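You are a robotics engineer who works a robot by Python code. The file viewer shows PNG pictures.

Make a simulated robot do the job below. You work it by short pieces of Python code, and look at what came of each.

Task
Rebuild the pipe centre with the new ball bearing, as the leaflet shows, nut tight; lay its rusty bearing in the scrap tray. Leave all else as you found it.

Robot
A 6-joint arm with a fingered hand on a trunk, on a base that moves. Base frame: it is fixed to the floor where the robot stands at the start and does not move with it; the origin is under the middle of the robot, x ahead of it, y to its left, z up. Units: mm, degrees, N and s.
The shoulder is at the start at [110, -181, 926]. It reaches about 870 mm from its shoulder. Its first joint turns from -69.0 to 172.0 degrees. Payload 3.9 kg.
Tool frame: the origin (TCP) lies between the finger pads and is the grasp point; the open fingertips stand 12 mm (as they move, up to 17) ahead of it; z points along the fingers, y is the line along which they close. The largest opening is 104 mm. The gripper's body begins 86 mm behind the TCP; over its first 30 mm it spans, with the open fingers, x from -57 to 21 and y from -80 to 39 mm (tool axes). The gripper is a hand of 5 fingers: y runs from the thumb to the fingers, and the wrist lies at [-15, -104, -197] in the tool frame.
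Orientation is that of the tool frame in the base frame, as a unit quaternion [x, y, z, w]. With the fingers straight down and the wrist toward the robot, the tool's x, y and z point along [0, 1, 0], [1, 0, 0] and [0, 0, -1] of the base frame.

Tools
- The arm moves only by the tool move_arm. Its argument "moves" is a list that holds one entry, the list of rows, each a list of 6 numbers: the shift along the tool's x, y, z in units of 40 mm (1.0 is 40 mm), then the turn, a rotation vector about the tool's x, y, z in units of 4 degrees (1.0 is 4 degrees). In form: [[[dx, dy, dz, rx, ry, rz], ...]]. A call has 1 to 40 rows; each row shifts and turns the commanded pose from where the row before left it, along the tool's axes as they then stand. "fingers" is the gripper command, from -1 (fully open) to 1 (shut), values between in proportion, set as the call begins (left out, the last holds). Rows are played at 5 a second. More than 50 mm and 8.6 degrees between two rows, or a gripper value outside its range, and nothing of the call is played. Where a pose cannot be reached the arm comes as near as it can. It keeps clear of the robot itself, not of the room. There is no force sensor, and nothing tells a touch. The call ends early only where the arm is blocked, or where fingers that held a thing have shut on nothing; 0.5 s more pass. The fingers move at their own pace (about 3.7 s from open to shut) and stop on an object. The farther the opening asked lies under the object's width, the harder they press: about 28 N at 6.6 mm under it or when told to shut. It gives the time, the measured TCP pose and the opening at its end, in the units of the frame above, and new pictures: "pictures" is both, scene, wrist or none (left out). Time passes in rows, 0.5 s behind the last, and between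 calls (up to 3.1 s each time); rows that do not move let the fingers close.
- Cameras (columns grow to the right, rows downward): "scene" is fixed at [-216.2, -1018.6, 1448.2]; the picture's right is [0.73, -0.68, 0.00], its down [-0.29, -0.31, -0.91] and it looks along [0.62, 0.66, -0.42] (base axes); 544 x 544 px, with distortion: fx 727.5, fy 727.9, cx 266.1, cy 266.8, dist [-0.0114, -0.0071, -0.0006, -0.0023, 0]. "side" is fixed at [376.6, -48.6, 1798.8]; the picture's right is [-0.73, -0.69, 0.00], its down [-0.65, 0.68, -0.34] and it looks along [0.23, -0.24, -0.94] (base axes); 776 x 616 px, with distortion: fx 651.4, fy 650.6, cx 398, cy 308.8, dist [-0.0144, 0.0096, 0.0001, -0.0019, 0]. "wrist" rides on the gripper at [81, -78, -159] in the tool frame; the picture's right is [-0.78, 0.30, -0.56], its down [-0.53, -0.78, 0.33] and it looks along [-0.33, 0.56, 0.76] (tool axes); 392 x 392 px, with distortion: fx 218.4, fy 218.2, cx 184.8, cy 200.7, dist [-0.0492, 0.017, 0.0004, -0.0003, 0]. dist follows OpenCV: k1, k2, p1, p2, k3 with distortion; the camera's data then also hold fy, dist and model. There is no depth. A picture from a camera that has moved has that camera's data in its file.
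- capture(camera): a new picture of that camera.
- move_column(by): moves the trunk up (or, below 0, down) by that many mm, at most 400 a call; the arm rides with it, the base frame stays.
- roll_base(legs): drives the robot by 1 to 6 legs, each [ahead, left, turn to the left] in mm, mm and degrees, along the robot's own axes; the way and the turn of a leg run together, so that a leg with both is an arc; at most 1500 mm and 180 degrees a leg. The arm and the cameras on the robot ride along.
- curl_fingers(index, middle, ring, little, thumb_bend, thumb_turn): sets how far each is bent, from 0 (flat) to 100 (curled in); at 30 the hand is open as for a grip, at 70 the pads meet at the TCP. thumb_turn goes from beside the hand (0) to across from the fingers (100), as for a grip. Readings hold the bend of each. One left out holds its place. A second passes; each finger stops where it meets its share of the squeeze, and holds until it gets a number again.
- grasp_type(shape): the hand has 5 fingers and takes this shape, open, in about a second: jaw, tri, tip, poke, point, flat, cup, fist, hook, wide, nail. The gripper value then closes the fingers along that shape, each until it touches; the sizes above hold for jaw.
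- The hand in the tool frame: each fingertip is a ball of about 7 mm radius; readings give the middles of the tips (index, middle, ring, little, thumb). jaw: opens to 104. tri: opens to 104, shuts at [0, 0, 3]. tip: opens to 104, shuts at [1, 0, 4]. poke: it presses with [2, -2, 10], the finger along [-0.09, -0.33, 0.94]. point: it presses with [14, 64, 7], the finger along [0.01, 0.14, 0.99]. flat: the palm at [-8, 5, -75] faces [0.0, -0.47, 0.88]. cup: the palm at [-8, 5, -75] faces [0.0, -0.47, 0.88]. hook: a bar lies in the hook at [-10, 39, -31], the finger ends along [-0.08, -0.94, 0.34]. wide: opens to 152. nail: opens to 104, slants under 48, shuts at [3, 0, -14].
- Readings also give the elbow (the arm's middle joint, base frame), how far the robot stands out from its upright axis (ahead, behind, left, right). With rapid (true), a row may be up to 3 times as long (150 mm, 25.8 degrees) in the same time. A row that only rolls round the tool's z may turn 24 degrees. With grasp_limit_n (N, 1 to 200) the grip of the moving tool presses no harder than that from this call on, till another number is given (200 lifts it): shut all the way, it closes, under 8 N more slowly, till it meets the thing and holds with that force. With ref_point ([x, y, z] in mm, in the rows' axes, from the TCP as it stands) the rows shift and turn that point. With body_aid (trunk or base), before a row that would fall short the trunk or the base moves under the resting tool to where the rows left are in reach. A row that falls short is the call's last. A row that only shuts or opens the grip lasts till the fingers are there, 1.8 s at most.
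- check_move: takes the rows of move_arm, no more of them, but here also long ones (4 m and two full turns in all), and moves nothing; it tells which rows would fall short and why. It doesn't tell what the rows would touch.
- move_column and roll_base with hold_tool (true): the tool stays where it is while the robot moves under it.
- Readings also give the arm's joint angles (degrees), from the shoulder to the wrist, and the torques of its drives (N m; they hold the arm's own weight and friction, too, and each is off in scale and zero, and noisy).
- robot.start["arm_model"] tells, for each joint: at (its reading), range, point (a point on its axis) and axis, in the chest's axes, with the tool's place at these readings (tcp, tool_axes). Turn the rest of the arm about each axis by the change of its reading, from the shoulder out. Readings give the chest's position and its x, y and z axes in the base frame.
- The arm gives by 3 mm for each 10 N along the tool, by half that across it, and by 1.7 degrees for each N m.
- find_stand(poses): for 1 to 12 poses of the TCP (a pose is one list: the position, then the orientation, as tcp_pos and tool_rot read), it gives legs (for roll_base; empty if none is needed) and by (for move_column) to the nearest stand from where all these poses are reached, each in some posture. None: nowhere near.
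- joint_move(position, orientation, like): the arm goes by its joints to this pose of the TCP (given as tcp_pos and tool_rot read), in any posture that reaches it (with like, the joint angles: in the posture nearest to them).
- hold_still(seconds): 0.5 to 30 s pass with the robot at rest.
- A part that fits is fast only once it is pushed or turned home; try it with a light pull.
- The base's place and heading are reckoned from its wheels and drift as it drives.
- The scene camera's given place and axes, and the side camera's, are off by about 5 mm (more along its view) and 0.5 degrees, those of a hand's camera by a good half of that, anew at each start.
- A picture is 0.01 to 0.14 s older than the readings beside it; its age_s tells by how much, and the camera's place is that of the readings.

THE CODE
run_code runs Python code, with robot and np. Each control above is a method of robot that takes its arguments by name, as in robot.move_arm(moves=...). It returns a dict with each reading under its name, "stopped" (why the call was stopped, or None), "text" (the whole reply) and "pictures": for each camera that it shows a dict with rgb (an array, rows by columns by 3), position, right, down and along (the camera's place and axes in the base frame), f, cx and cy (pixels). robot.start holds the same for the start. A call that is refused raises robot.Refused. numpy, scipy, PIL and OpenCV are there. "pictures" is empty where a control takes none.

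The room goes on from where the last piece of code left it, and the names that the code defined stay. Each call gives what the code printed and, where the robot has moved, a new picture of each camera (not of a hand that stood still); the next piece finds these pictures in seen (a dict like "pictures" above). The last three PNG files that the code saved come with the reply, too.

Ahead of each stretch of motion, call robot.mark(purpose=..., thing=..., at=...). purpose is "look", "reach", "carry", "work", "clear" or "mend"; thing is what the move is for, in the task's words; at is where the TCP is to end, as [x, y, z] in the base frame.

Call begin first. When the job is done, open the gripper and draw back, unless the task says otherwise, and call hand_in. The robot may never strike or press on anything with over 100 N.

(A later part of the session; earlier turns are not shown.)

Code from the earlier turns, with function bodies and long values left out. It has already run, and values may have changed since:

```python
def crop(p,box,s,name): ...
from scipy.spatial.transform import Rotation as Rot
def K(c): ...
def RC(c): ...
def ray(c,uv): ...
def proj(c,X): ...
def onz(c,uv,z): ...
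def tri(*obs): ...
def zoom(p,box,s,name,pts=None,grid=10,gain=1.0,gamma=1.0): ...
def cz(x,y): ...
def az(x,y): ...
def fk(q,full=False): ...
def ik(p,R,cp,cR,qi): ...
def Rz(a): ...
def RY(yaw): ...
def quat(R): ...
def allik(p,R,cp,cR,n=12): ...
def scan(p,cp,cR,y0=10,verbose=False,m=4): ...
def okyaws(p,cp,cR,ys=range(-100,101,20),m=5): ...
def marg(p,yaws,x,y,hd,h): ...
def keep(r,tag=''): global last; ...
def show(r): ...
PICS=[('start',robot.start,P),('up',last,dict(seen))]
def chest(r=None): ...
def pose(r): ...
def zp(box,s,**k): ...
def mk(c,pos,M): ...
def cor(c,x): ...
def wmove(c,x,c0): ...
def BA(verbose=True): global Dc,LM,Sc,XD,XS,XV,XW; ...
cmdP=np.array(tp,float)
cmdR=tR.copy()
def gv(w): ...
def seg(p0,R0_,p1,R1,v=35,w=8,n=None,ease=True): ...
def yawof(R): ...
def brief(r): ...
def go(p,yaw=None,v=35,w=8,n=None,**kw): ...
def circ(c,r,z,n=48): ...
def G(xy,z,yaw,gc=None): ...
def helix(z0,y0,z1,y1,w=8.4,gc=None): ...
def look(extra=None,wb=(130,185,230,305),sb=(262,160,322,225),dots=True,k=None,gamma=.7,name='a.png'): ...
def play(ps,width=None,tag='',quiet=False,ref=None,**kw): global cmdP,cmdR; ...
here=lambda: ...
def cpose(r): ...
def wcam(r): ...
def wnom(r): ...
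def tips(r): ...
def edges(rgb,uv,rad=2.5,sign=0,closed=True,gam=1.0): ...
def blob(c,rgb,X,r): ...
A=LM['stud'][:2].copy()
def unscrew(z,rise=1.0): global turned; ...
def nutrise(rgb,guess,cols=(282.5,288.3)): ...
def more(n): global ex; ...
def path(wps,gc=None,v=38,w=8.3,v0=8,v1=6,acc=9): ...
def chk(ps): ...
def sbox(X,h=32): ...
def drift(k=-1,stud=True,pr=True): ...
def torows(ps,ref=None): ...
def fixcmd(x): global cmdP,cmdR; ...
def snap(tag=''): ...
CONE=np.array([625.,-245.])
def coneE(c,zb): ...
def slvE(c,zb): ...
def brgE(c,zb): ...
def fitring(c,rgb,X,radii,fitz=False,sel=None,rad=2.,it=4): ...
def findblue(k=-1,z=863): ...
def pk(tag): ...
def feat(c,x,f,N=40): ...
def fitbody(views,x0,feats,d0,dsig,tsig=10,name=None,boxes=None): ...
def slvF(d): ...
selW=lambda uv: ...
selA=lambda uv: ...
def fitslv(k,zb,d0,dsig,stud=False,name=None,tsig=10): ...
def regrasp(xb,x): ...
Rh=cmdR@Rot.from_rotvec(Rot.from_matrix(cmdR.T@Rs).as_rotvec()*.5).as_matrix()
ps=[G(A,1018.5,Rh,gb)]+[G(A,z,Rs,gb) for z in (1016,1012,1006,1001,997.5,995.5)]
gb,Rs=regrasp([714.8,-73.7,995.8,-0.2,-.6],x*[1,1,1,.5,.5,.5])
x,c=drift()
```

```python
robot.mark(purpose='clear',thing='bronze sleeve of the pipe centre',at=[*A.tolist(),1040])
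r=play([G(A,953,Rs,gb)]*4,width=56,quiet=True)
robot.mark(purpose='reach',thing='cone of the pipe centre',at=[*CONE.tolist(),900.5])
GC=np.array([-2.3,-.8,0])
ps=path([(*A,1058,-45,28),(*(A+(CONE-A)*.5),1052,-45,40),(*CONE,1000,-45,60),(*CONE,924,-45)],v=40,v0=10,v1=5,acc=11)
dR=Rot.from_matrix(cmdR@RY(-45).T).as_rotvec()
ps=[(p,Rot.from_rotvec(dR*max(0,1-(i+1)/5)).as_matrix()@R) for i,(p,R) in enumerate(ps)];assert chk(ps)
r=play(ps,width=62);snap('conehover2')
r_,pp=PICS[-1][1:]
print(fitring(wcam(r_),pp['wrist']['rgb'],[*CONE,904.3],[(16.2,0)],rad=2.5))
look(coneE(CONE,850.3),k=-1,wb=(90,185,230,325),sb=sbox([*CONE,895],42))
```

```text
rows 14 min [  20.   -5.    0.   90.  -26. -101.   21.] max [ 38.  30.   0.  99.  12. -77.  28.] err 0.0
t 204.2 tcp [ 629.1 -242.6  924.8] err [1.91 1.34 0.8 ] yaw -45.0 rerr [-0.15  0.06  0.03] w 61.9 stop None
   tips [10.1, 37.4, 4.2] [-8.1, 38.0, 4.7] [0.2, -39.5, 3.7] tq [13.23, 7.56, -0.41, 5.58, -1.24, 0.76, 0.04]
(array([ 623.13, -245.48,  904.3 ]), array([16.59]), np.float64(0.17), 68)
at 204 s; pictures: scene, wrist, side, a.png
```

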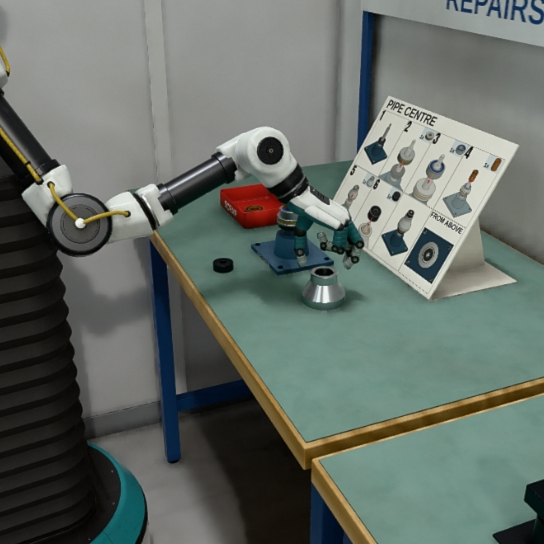

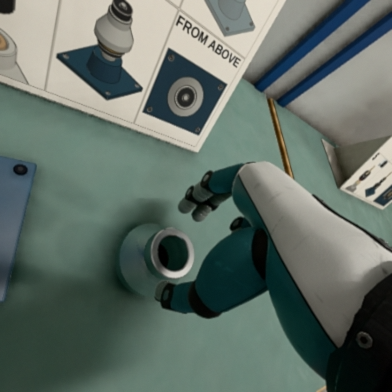

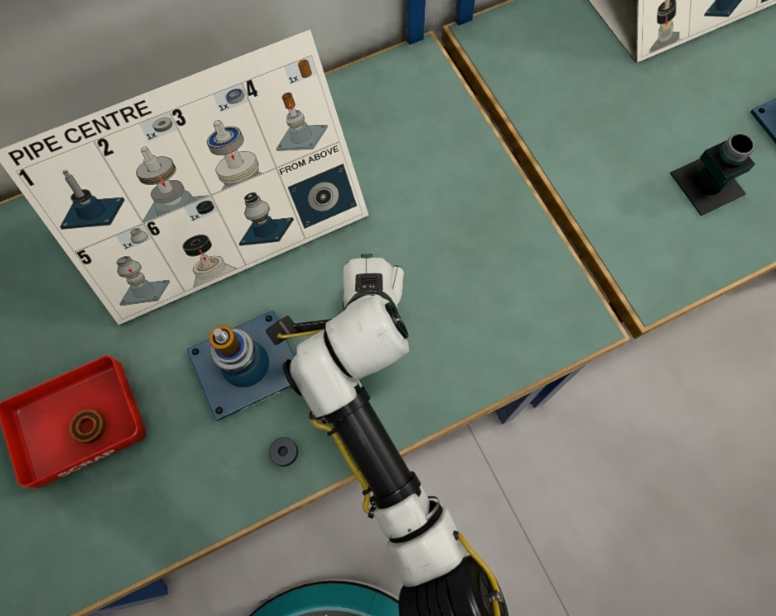

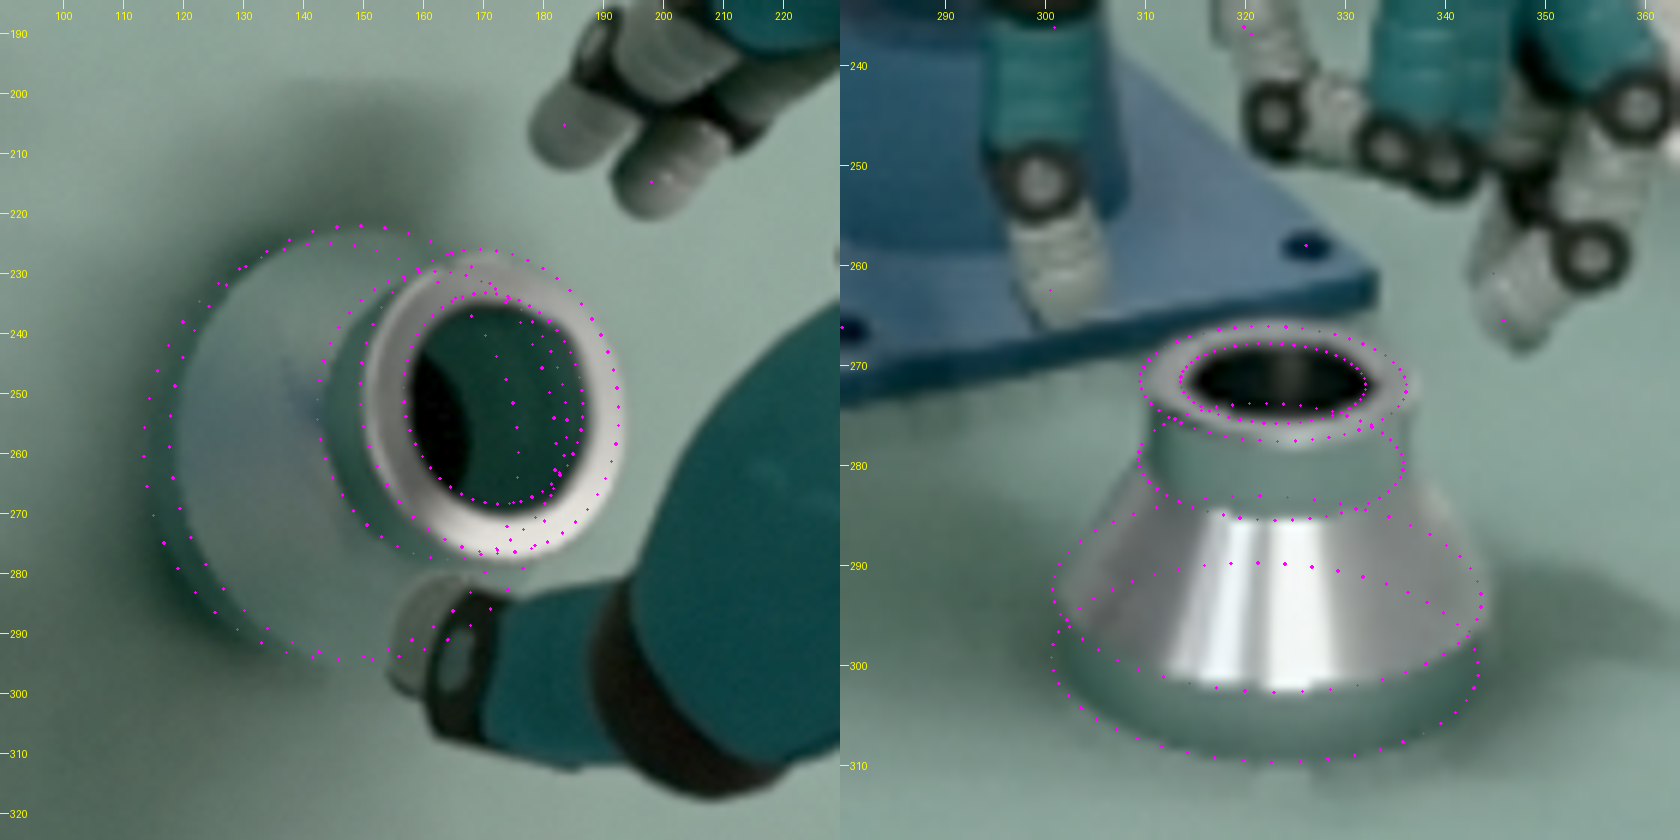

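```python
C2=np.array([623.6,-245.3])
r=play(path([(*C2,900.5,-45)],v0=8,v1=4),quiet=True,pictures='both',tag='conepre2')
r=play(here(),width=22,grasp_limit_n=200);snap('conegrip3')
look(coneE(C2,850.3),k=-1,wb=(90,185,230,325),sb=sbox([*CONE,885],42))
```

```text
t 206.6 tcp [ 626.3 -243.4  901.7] err [0.51 0.84 1.2 ] yaw -44.8 rerr [-0.04  0.11  0.18] w 34.6 stop None
   tips [8.7, 23.7, 3.9] [-8.5, 26.5, 3.8] [-0.7, -27.0, 2.6] tq [13.53, 9.21, -0.48, 6.14, -1.6, 0.72, 0.1]
at 207 s; pictures: scene, wrist, side, a.png
```

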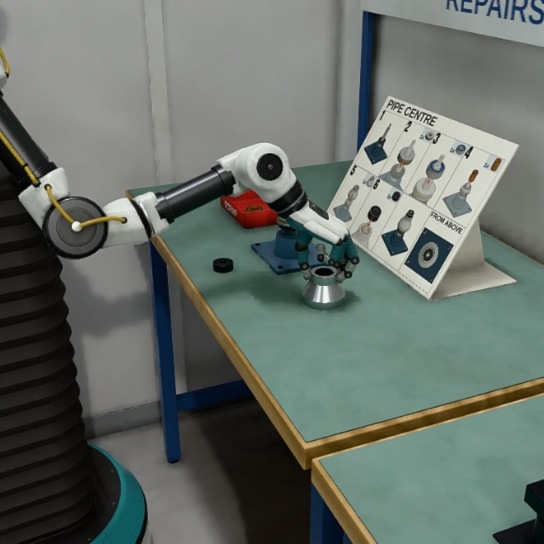

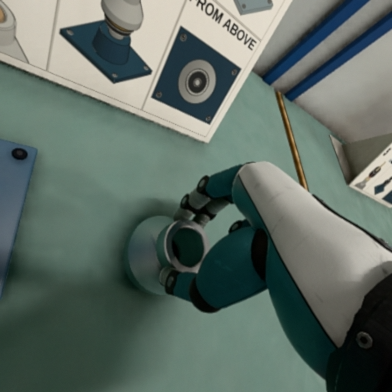

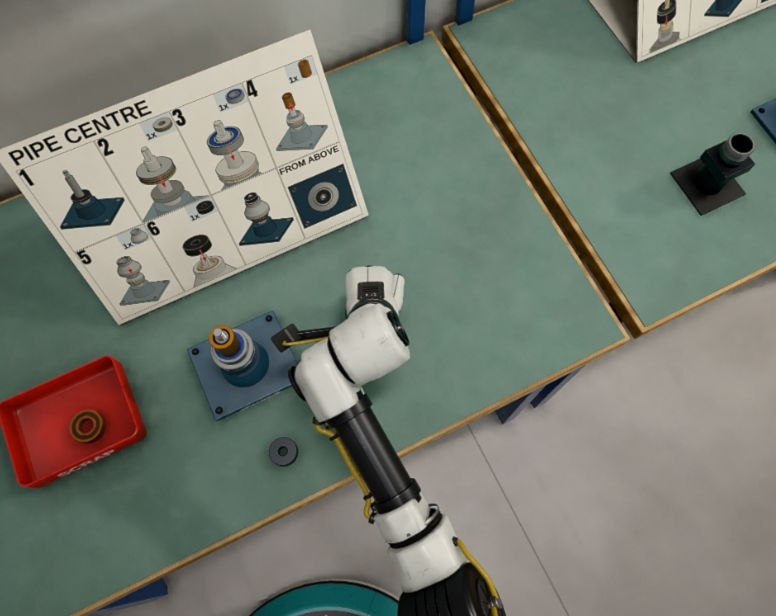

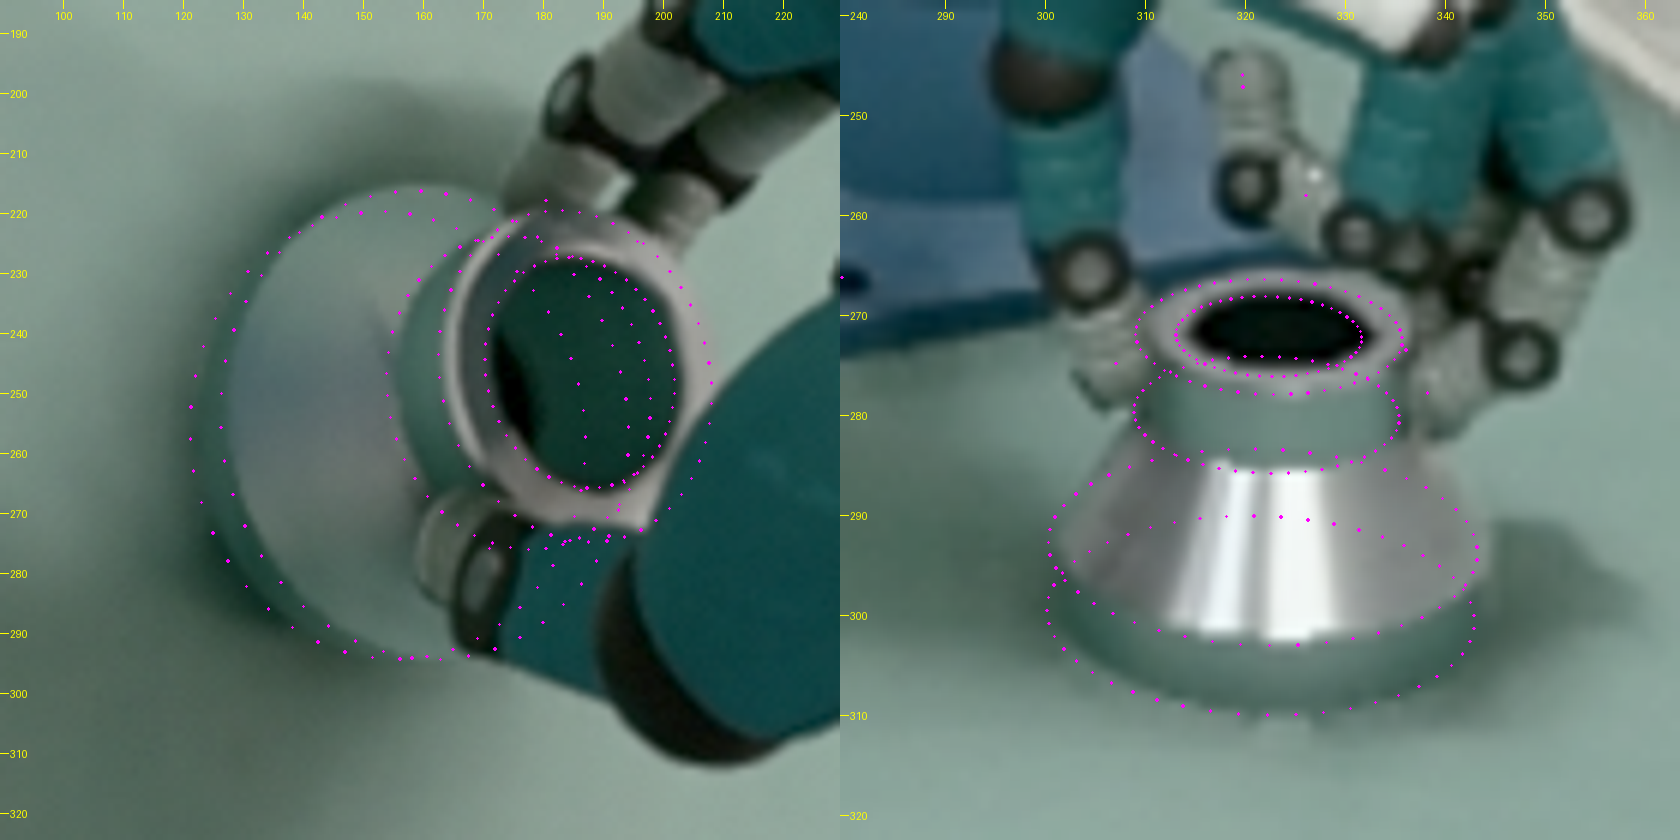

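```python
robot.mark(purpose='carry',thing='cone of the pipe centre',at=[*A.tolist(),990])
GC=np.array([-3.0,-.3,0]);c0=(cmdP+cmdR@GC)[:2]
ps=path([(*c0,1030,-45,70),(*(A+(CONE-A)*.5),1084,-45,40),(*A,1088,-45,16),(*A,1052,-45)],v=30,v0=3,v1=3,acc=7);assert chk(ps)
r=play(ps);snap('coneover');x,c=drift(stud=False)
def coneF(d):
    R,rn,rb,L,h=d
    return [[('arc',rb,L,0,351),('arc',rn,L,100,260),('arc',R,h,-100,100),('arc',R,0,-60,60)],
            [('arc',rb,L,0,351),('arc',R,0,-80,80),('arc',R,h,-60,60),('sil',R,2,h-2,1),('sil',R,2,h-2,-1)]]
selC=lambda uv:~(((uv[:,0]>157)&(uv[:,1]>269))|((uv[:,0]>203.5)&(uv[:,1]>248))|((uv[:,0]>198)&(uv[:,1]>262)))
def fitcone(k,zb,d0=[38,23,16.3,54,13.5],dsig=1.,stud=False,name=None):
    x,c=drift(k,stud=stud,pr=False);pp=PICS[k][2]
    return fitbody([(c,pp['wrist']['rgb'],selC),(Sc,pp['scene']['rgb'],selA)],[*A,zb,0,0],coneF,np.array(d0),dsig,10,name,[(110,200,220,305),sbox([*A,zb+20],30)])
print(fitcone(pk('conegrip2'),940,stud=True));print(fitcone(pk('coneup2'),1027.5));print(fitcone(-1,1001,name='a.png'),A)
```

```text
rows 19 min [  19.   -4.    0.   88.  -21. -105.   20.] max [ 43.  30.   0. 100.  13. -74.  29.] err 0.0
t 211.0 tcp [ 717.9  -72.5 1051.2] err [ 0.42  0.94 -0.8 ] yaw -45.0 rerr [-0.15  0.06  0.03] w 33.6 stop None
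   tips [8.7, 23.7, 3.9] [-8.6, 27.2, 3.1] [-0.7, -27.0, 2.6] tq [20.44, 0.53, -0.45, 7.94, -1.37, 1.46, 0.13]
drift [ 0.23 -0.54 -0.78 -0.1  -0.02  0.14] ['b1', 'b2', 'b4'] res [ 0.12 -0.01  0.03 -0.06 -0.21  0.06]
(array([716.14, -76.05, 940.42,  -1.26,  -0.34,  38.06,  23.11,  16.86,  53.78,  13.87]), 0.1)
(array([ 715.44,  -76.04, 1026.34,   -1.45,   -0.39,   37.94,   22.76,   16.5 ,   54.44,   14.14]), 0.1)
(array([ 716.17,  -76.39, 1001.23,   -1.4 ,    0.24,   37.91,   23.02,   16.68,   54.35,   13.88]), 0.1) [715.15 -75.35]
at 211 s; pictures: scene, wrist, side, a.png
```

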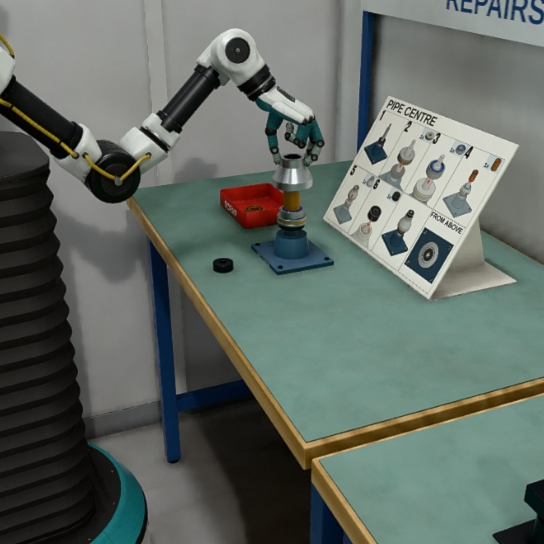

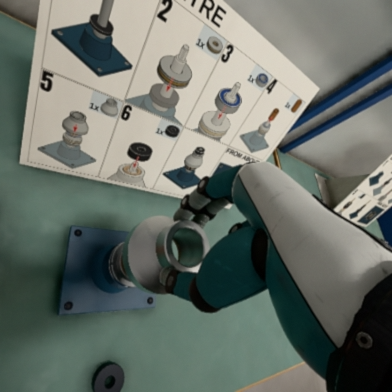

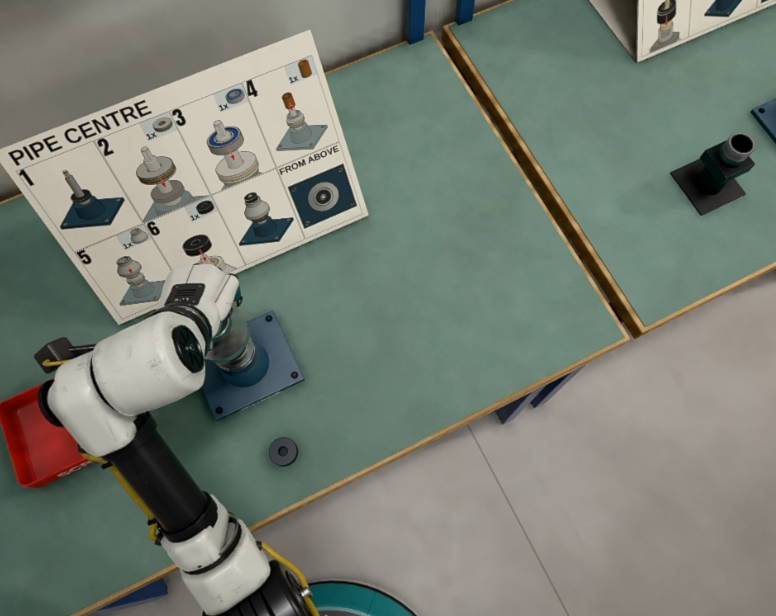

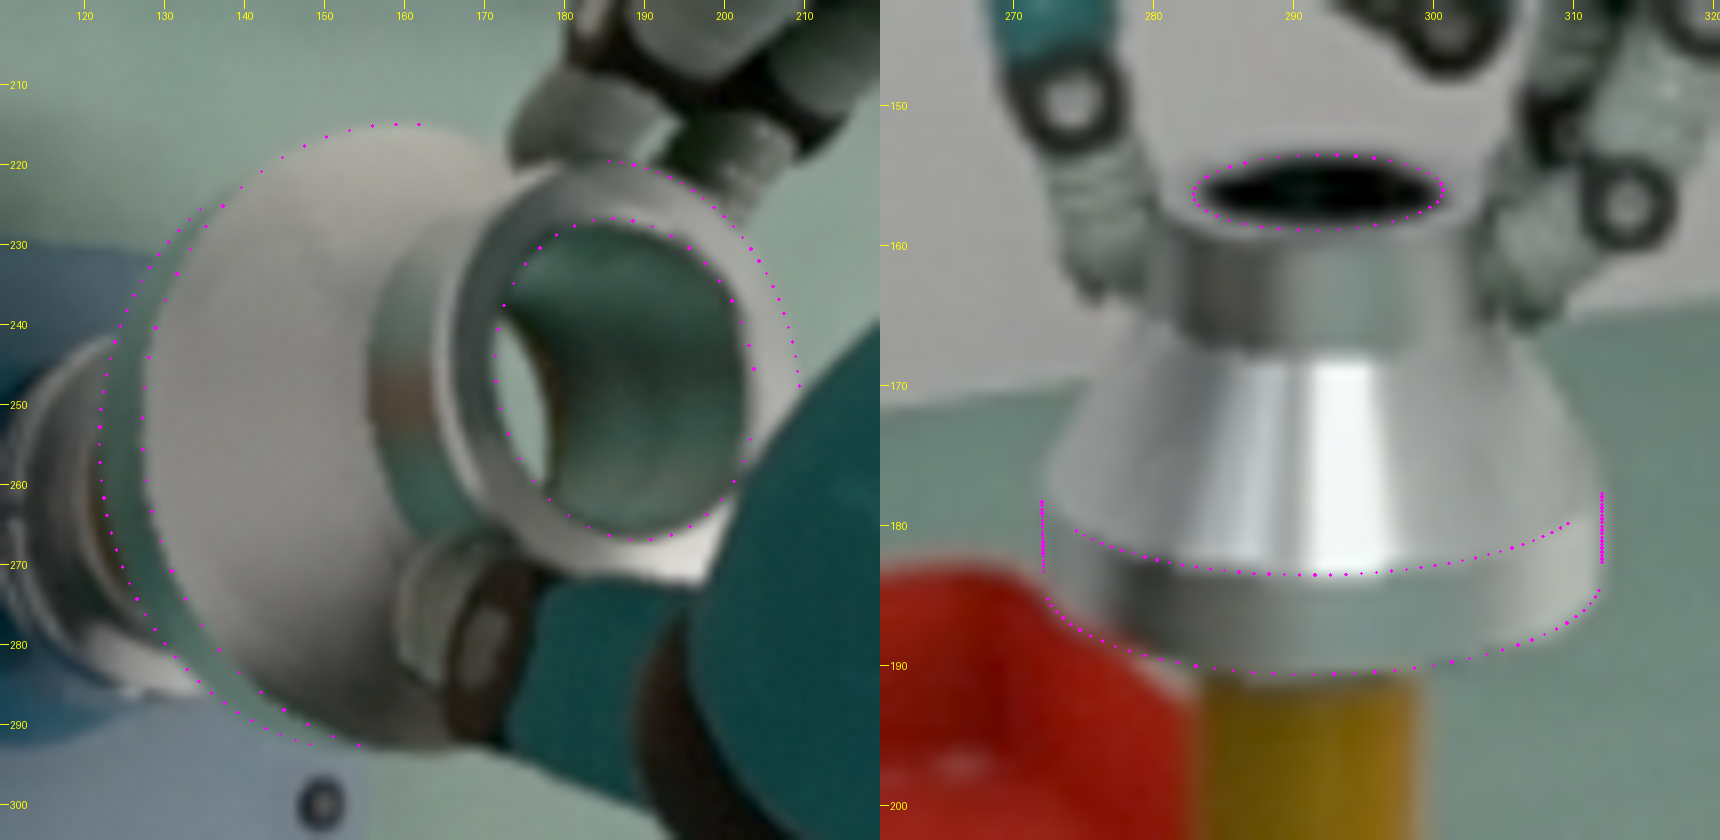

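```python
a=fitcone(pk('conepre'),940,stud=True)[0];print(a)
b=fitcone(-1,1001)[0]
bias=np.r_[a[:2]-A,0,a[3:5]]*.7
print(bias,b[:5]-bias)
x,c=drift(stud=False)
gb,Rc=regrasp(b[:5]-bias,x*[1,1,1,.5,.5,.5])
r=play([G(A,z,Rc,gb) for z in (999,995,991,988,986)]);snap('conesh');x,c=drift(stud=False)
b=fitcone(-1,986,name='a.png')[0];print(b[:5]-bias,A)
```

```text
[715.44 -74.54 940.38  -0.61  -1.27  37.68  22.7   17.    53.81  13.62]
[ 0.2   0.56  0.   -0.43 -0.89] [ 715.97  -76.95 1001.23   -0.98    1.13]
drift [ 0.23 -0.54 -0.78 -0.1  -0.02  0.14] ['b1', 'b2', 'b4'] res [ 0.12 -0.01  0.03 -0.06 -0.21  0.06]
t 212.4 tcp [ 718.8  -71.4 1036.3] err [1.07 1.95 0.29] yaw -44.8 rerr [ 0.02 -0.02  0.11] w 33.6 stop None
   tips [8.7, 23.7, 3.9] [-8.6, 27.2, 3.1] [-0.7, -27.0, 2.6] tq [20.67, -0.2, -0.49, 7.52, -1.63, 1.55, 0.13]
drift [ 0.41  1.08  0.58  0.02 -0.01  0.13] ['b1', 'b2', 'b4'] res [ 0.08  0.08  0.03 -0.08 -0.15 -0.02]
[716.12 -73.65 986.46  -0.29  -0.29] [715.15 -75.35]
at 212 s; pictures: scene, wrist, side, a.png
```

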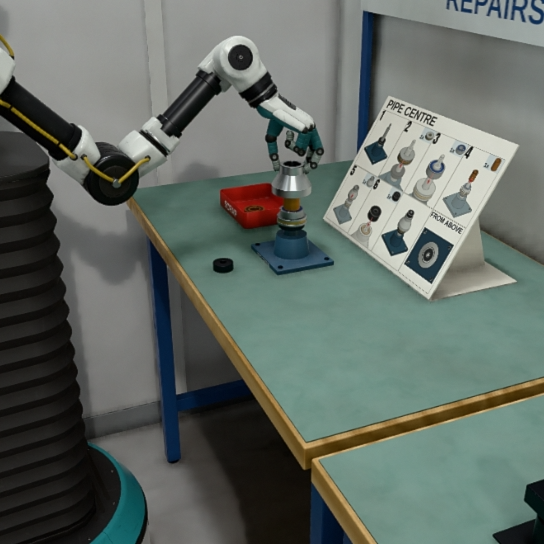

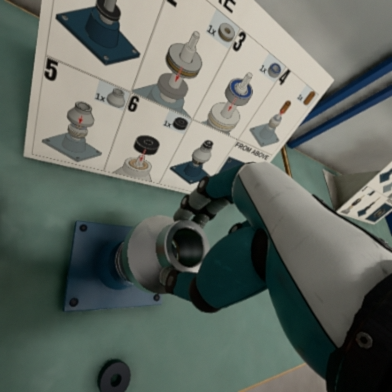

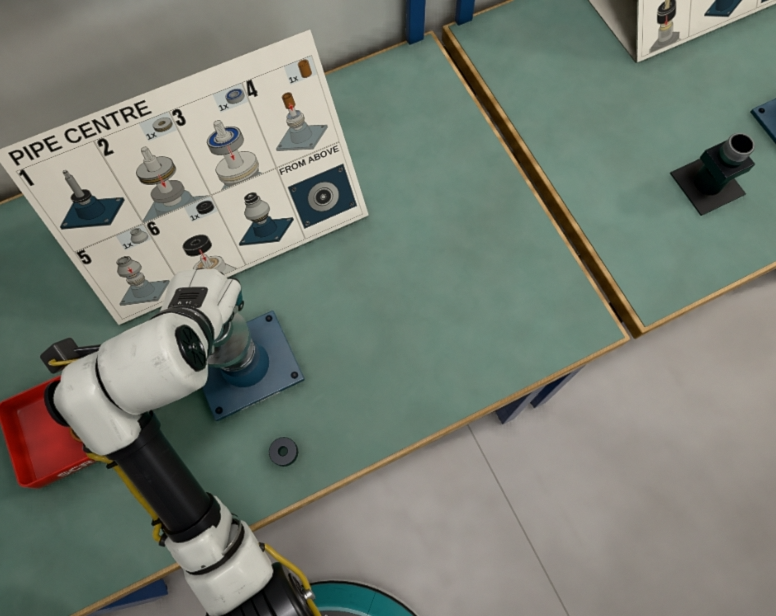

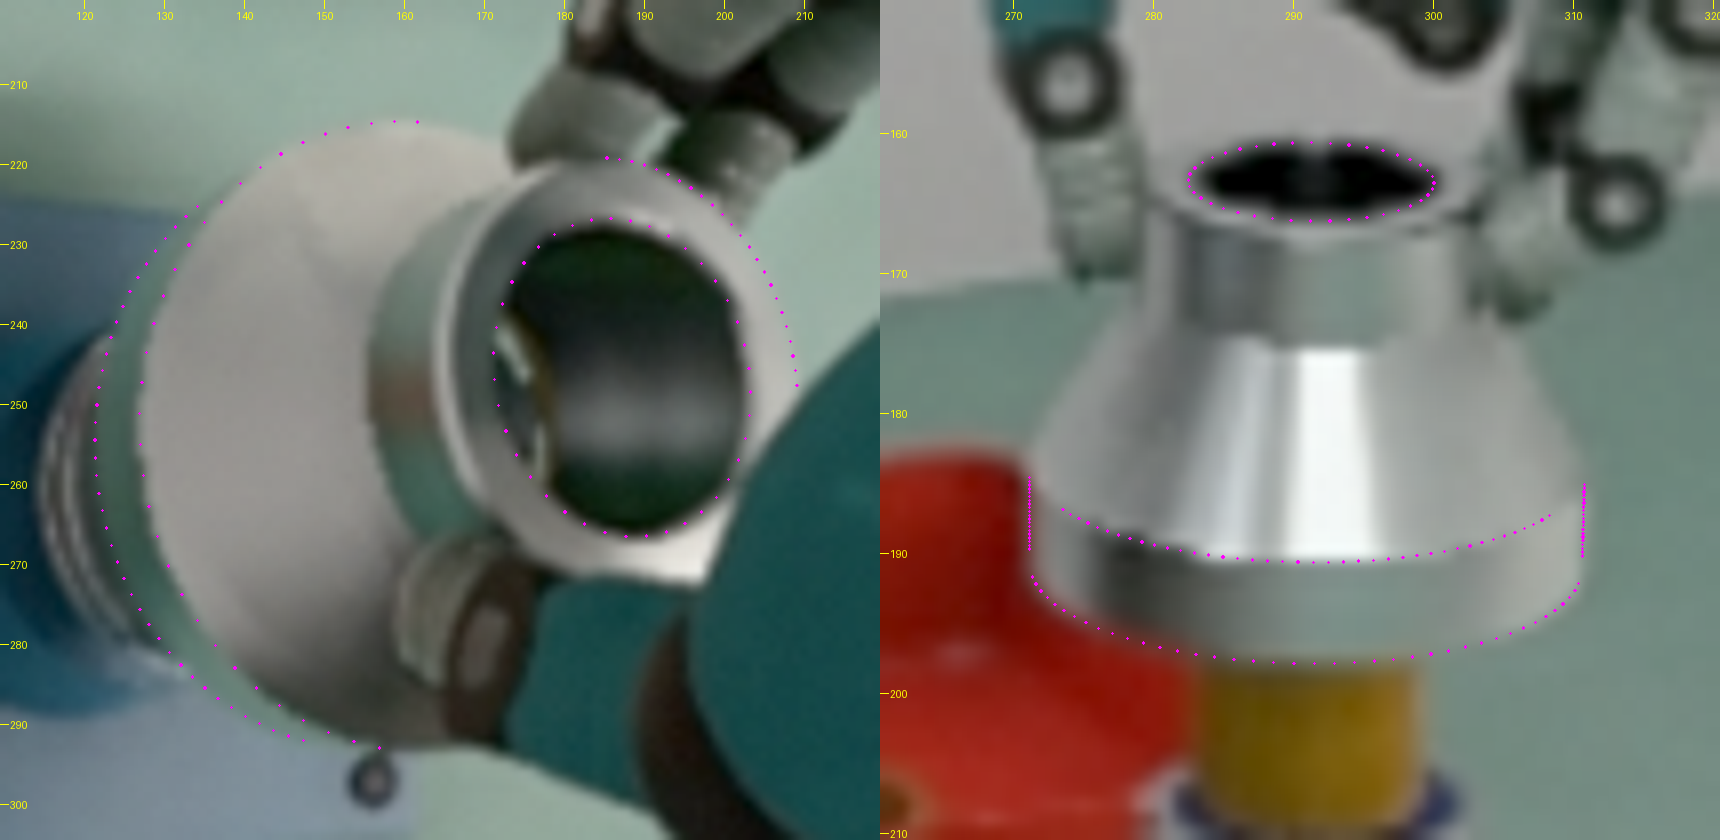

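```python
fixcmd([.7,1.3,.4,0,0,0])
r=play([G(A,z,Rc,gb) for z in (985.5,984,982.5,981,979.5,978,976.5)]);snap('conein');x,c=drift(stud=False)
b=fitcone(-1,977.5,name='a.png')[0];print(b[:5]-bias,A)
```

```text
t 214.1 tcp [ 716.1  -72.9 1025.7] err [-1.63  0.45 -0.81] yaw -44.9 rerr [-0.07  0.2   0.  ] w 33.6 stop None
   tips [8.7, 23.7, 3.9] [-8.6, 27.2, 3.1] [-0.7, -27.0, 2.6] tq [20.3, -0.07, -0.35, 7.87, -1.6, 1.56, 0.15]
drift [-0.56 -0.58 -0.34 -0.08  0.08  0.12] ['b1', 'b2', 'b4'] res [ 0.16  0.1  -0.02 -0.1  -0.14 -0.01]
[714.94 -75.85 976.12  -0.1    0.03] [715.15 -75.35]
at 214 s; pictures: scene, wrist, side, a.png
```

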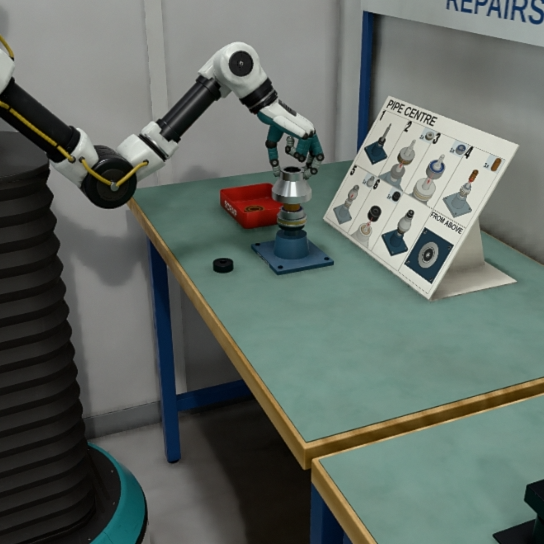

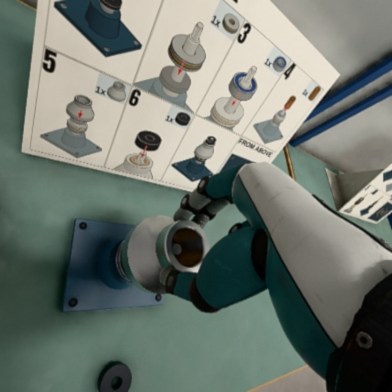

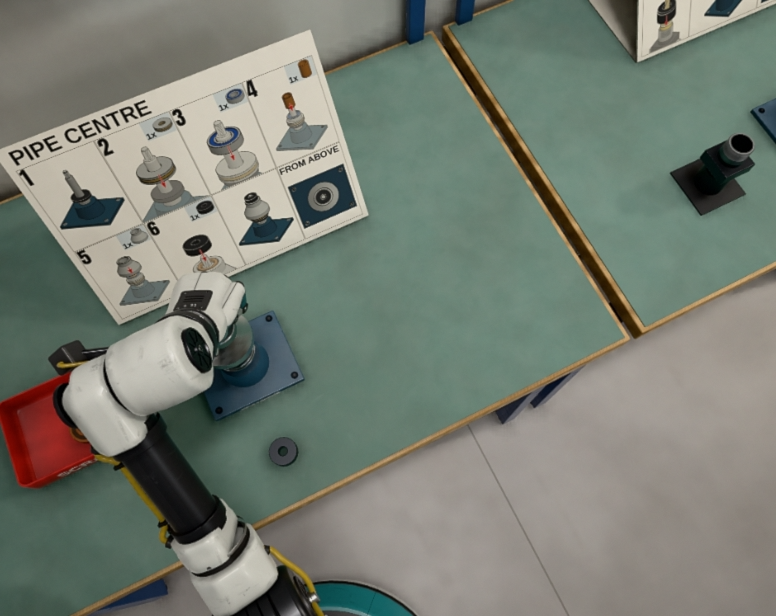

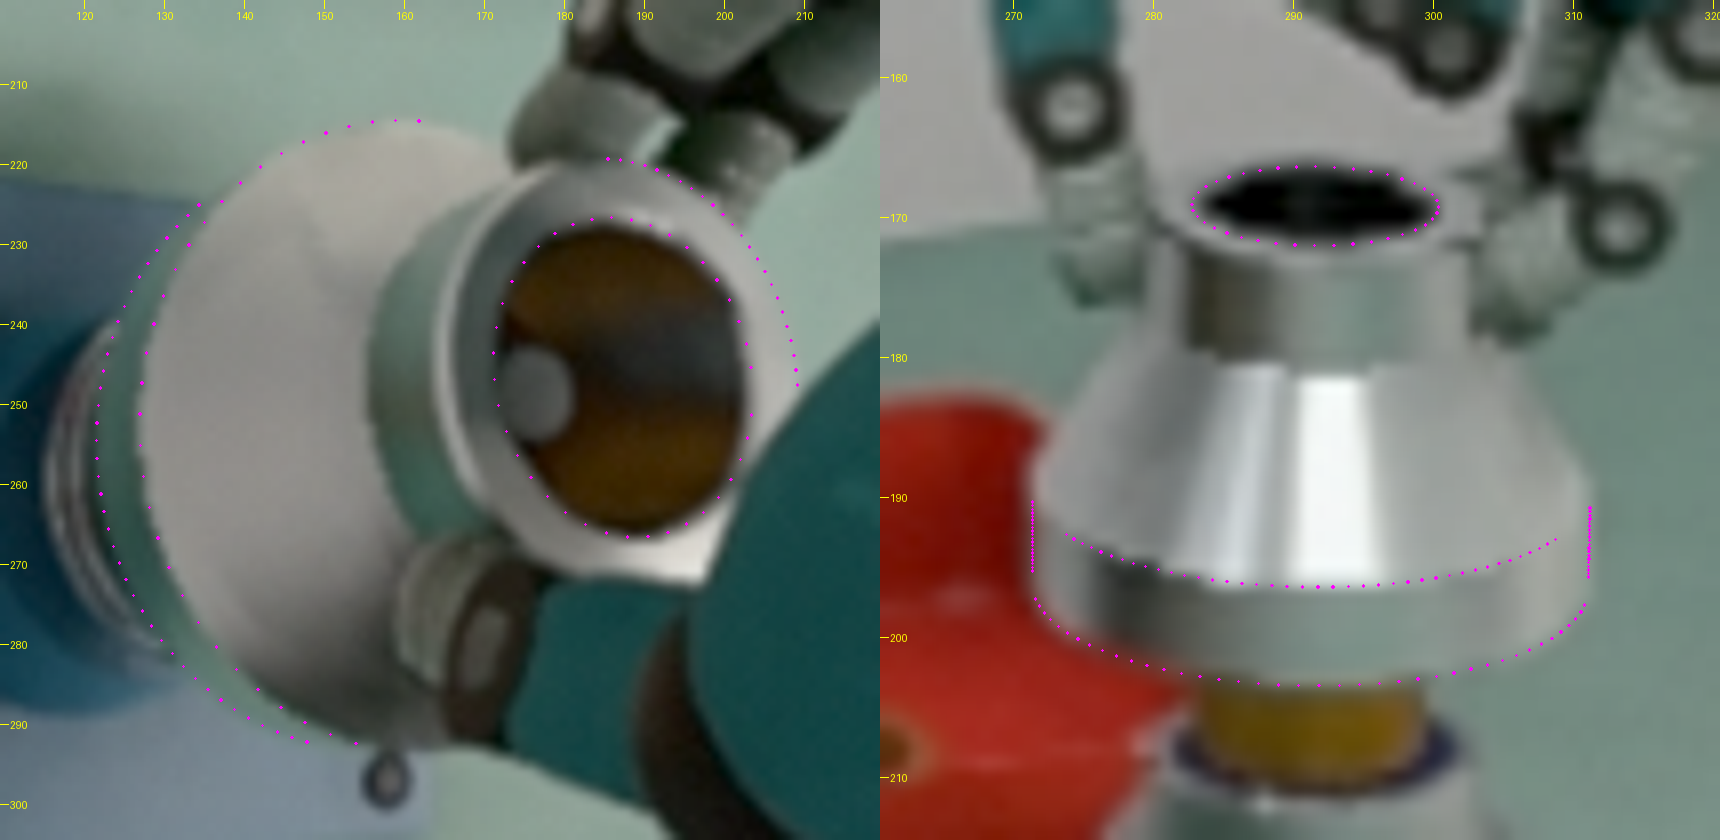

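```python
fixcmd([-.15,-.3,0,0,0,0])
r=play([G(A,z,Rc,gb) for z in (974,970,965,960,956,953.5,951.5,949.5,947.5)]);snap('conein2');x,c=drift(stud=False)
b=fitcone(-1,948.5,name='a.png')[0];print(b[:5]-bias,A)
if b[2]<949.3 and x[2]<2:
    r=play([G(A,z,Rc,gb) for z in (945,942,939.5,938)]);snap('coneseat');x,c=drift()
    b=fitcone(-1,940.4,name='b.png',stud=True)[0];print(b[:5]-bias,A)
```

```text
t 216.4 tcp [717.9 -72.7 996.9] err [ 0.17  0.65 -0.61] yaw -44.9 rerr [-0.09 -0.06  0.  ] w 32.9 stop None
   tips [8.7, 23.7, 3.9] [-8.6, 27.2, 3.1] [-0.7, -27.0, 2.6] tq [20.57, 0.78, -0.44, 8.07, -1.61, 1.46, 0.14]
drift [-0.36 -0.06 -1.08 -0.05 -0.04  0.09] ['b1', 'b2', 'b4'] res [ 0.13 -0.03  0.02 -0.   -0.23  0.05]
[714.82 -75.49 946.29   0.22  -0.25] [715.15 -75.35]
t 217.5 tcp [716.9 -73.3 989.4] err [-0.83  0.05  1.39] yaw -44.8 rerr [-0.19 -0.11  0.11] w 32.9 stop None
   tips [8.7, 23.7, 3.9] [-8.6, 27.2, 3.1] [-0.7, -27.0, 2.6] tq [17.64, 0.27, -0.41, 7.03, -1.57, 1.01, 0.09]
drift [-0.75  0.18  1.69 -0.18 -0.15  0.18] ['b1', 'b2', 'b4'] res [ 0.05  0.01  0.08 -0.02 -0.14  0.01]
[714.39 -75.79 940.28   0.14   0.26] [715.15 -75.35]
at 217 s; pictures: scene, wrist, side, a.png, b.png
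```

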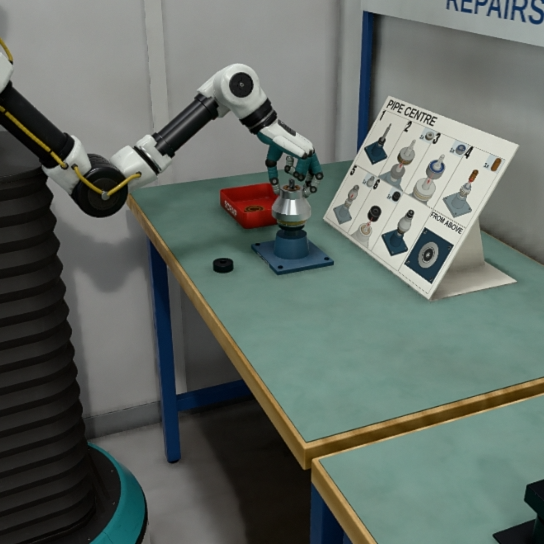

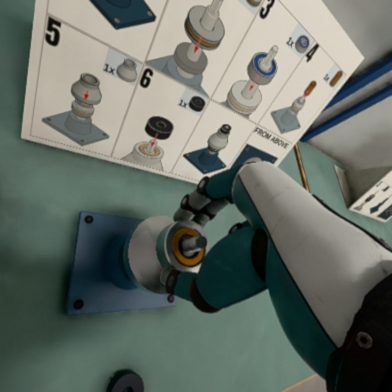

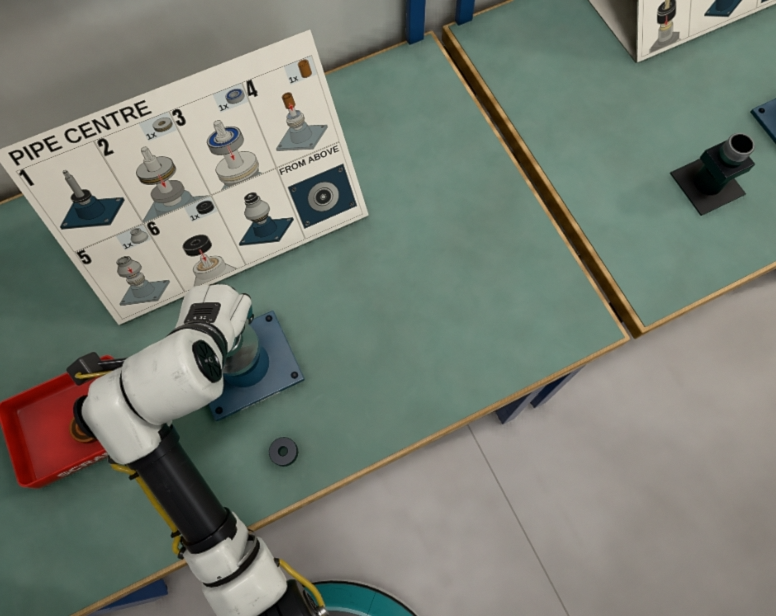

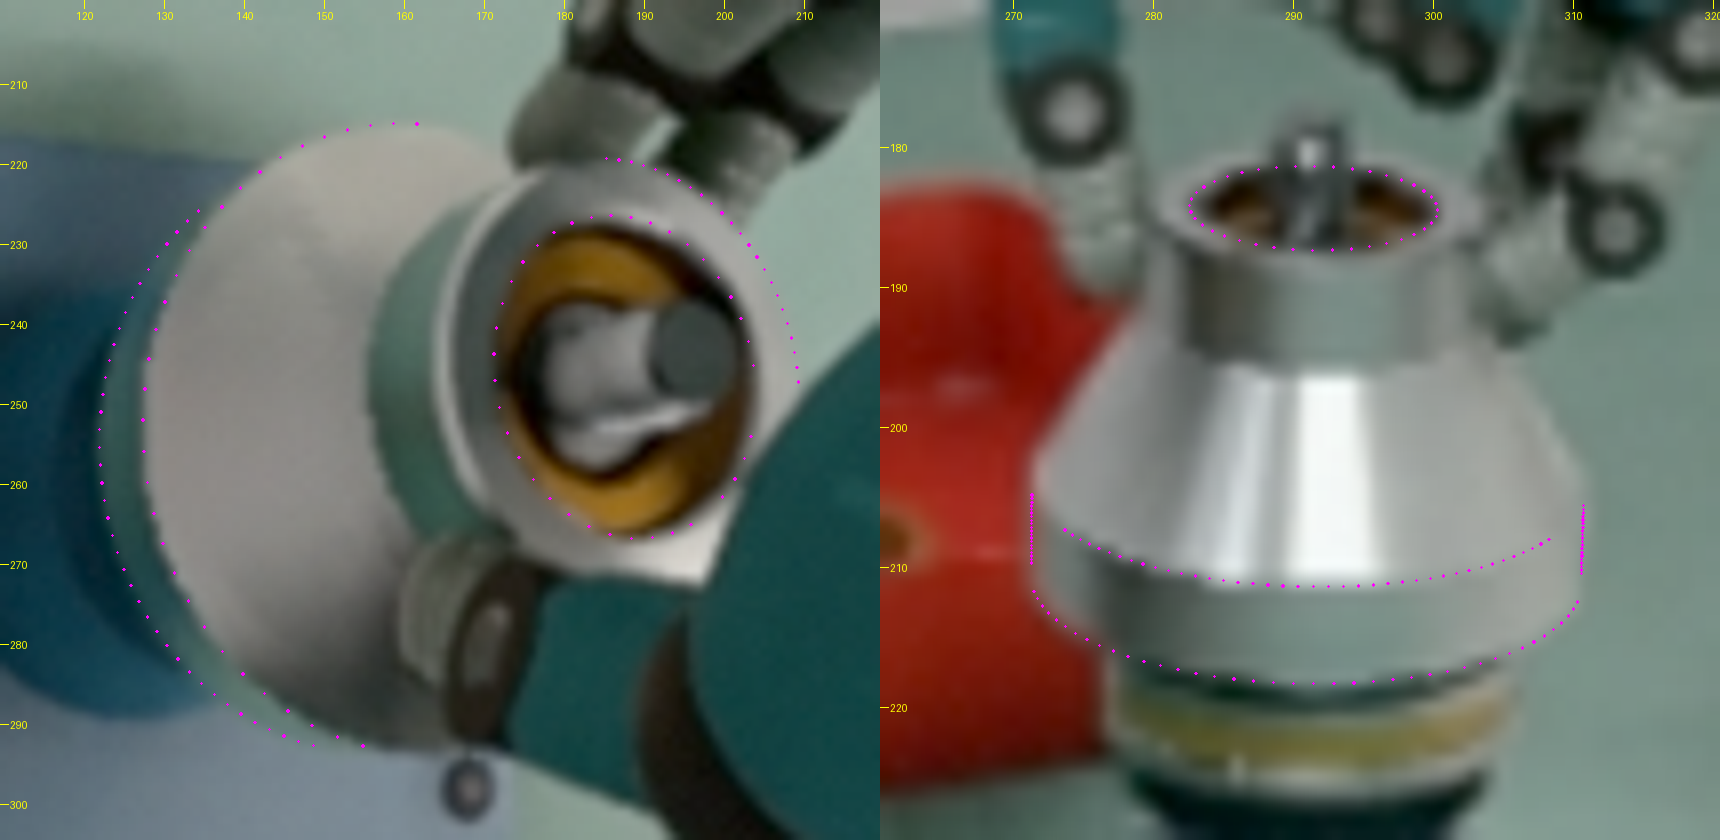

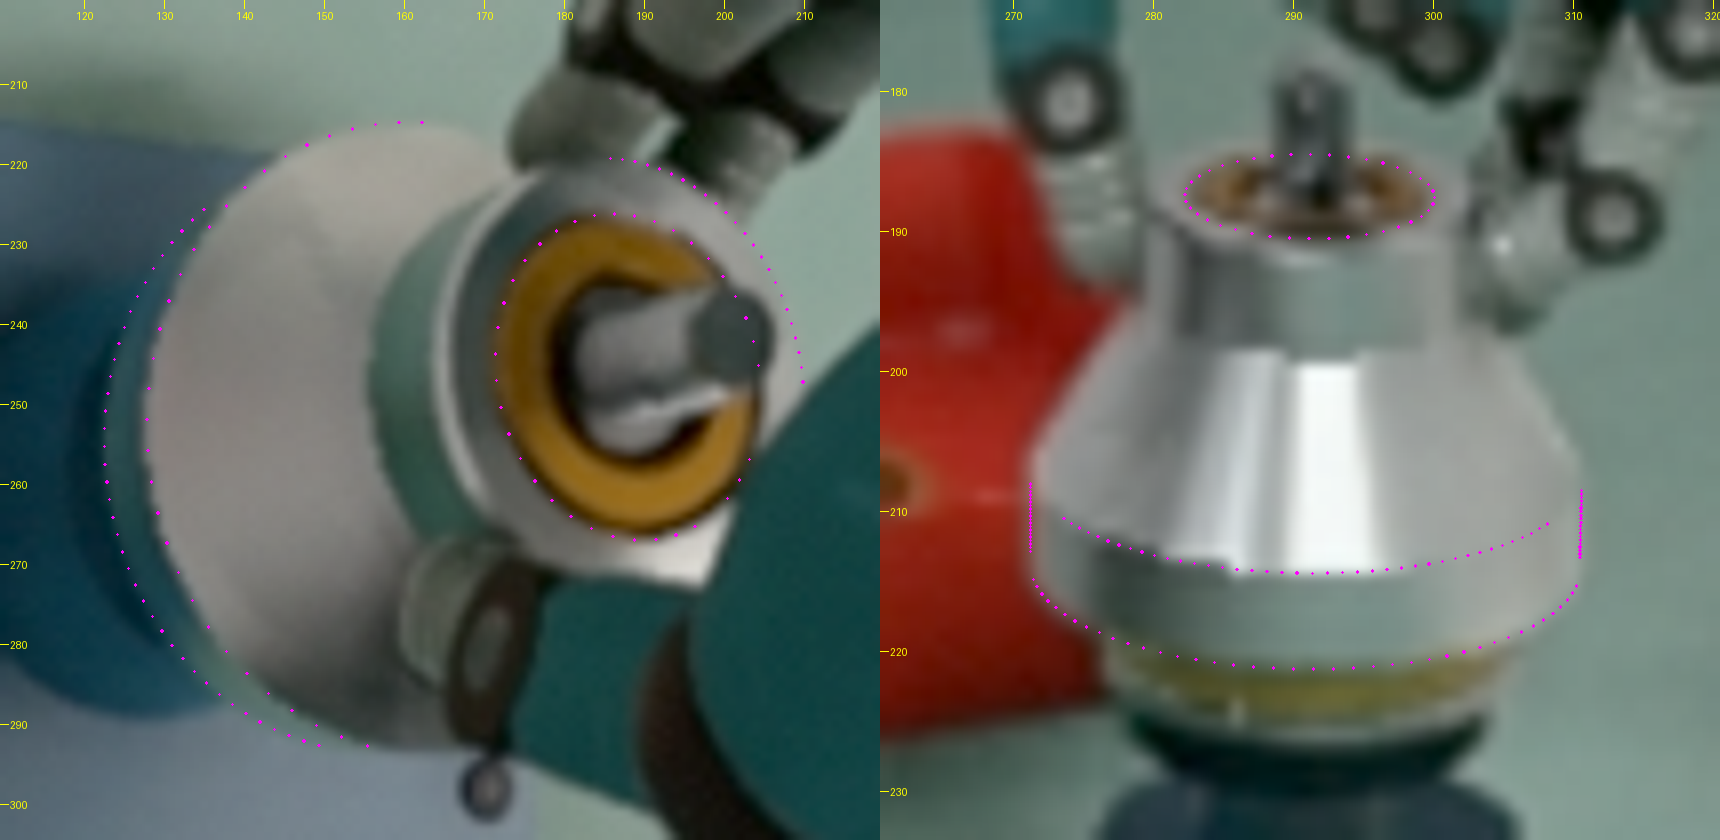

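```python
robot.mark(purpose='clear',thing='cone of the pipe centre',at=[*A.tolist(),1040])
r=play(here(),width=64,quiet=True)
r=keep(robot.move_column(by=50));cmdP=cmdP+[0,0,50];show(r);brief(r)
snap('colup');x,c=drift()
look(coneE(A,940.3),k=-1,wb=(90,185,230,325),sb=(252,150,332,235))
```

```text
clock: 220.0
tcp_pos: [716.5, -72.6, 1036.7]
tool_rot: [0.924, 0.383, -0.005, -0.012]
grip_width: 64.8
shape: tri
bend: [45.0, 45.0, 95.0, 96.0, 45.0, 100.0]
fingertips: [[8.6, 38.8, 4.3], [-8.8, 39.1, 4.9], [-25.7, -7.1, -55.8], [-36.1, -8.6, -62.0], [-0.4, -40.5, 3.4]]
joint angles: [32.4, -3.2, 0.0, 91.2, -20.0, -91.6, 24.0]
joint torques: [16.34, -0.69, -0.47, 5.94, -1.06, 0.6, 0.01]
elbow: [399.2, 117.5, 1081.6]
trunk travel left (down, up): [-446.0, 12.0]
robot x, y, heading: [238.3, 328.9, -15.5]
stands out: [628.0, 309.0, 284.0, 325.0]
chest position: [211.3, 332.8, 1343.3]
chest axes: [[0.9639, -0.2662, -0.002], [0.2662, 0.9639, 0.002], [0.0014, -0.0025, 1.0]]
t 220.0 tcp [ 716.5  -72.6 1036.7] err [-1.23  0.75 -1.31] yaw -45.0 rerr [-0.03  0.09 -0.04] w 64.8 stop None
   tips [8.6, 38.8, 4.3] [-8.8, 39.1, 4.9] [-0.4, -40.5, 3.4] tq [16.34, -0.69, -0.47, 5.94, -1.06, 0.6, 0.01]
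drift [-1.43 -0.11 -1.31 -0.03  0.06  0.06] ['b1', 'b4'] res [ 0.18 -0.02 -0.22  0.04]
at 220 s; pictures: scene, wrist, side, a.png
```

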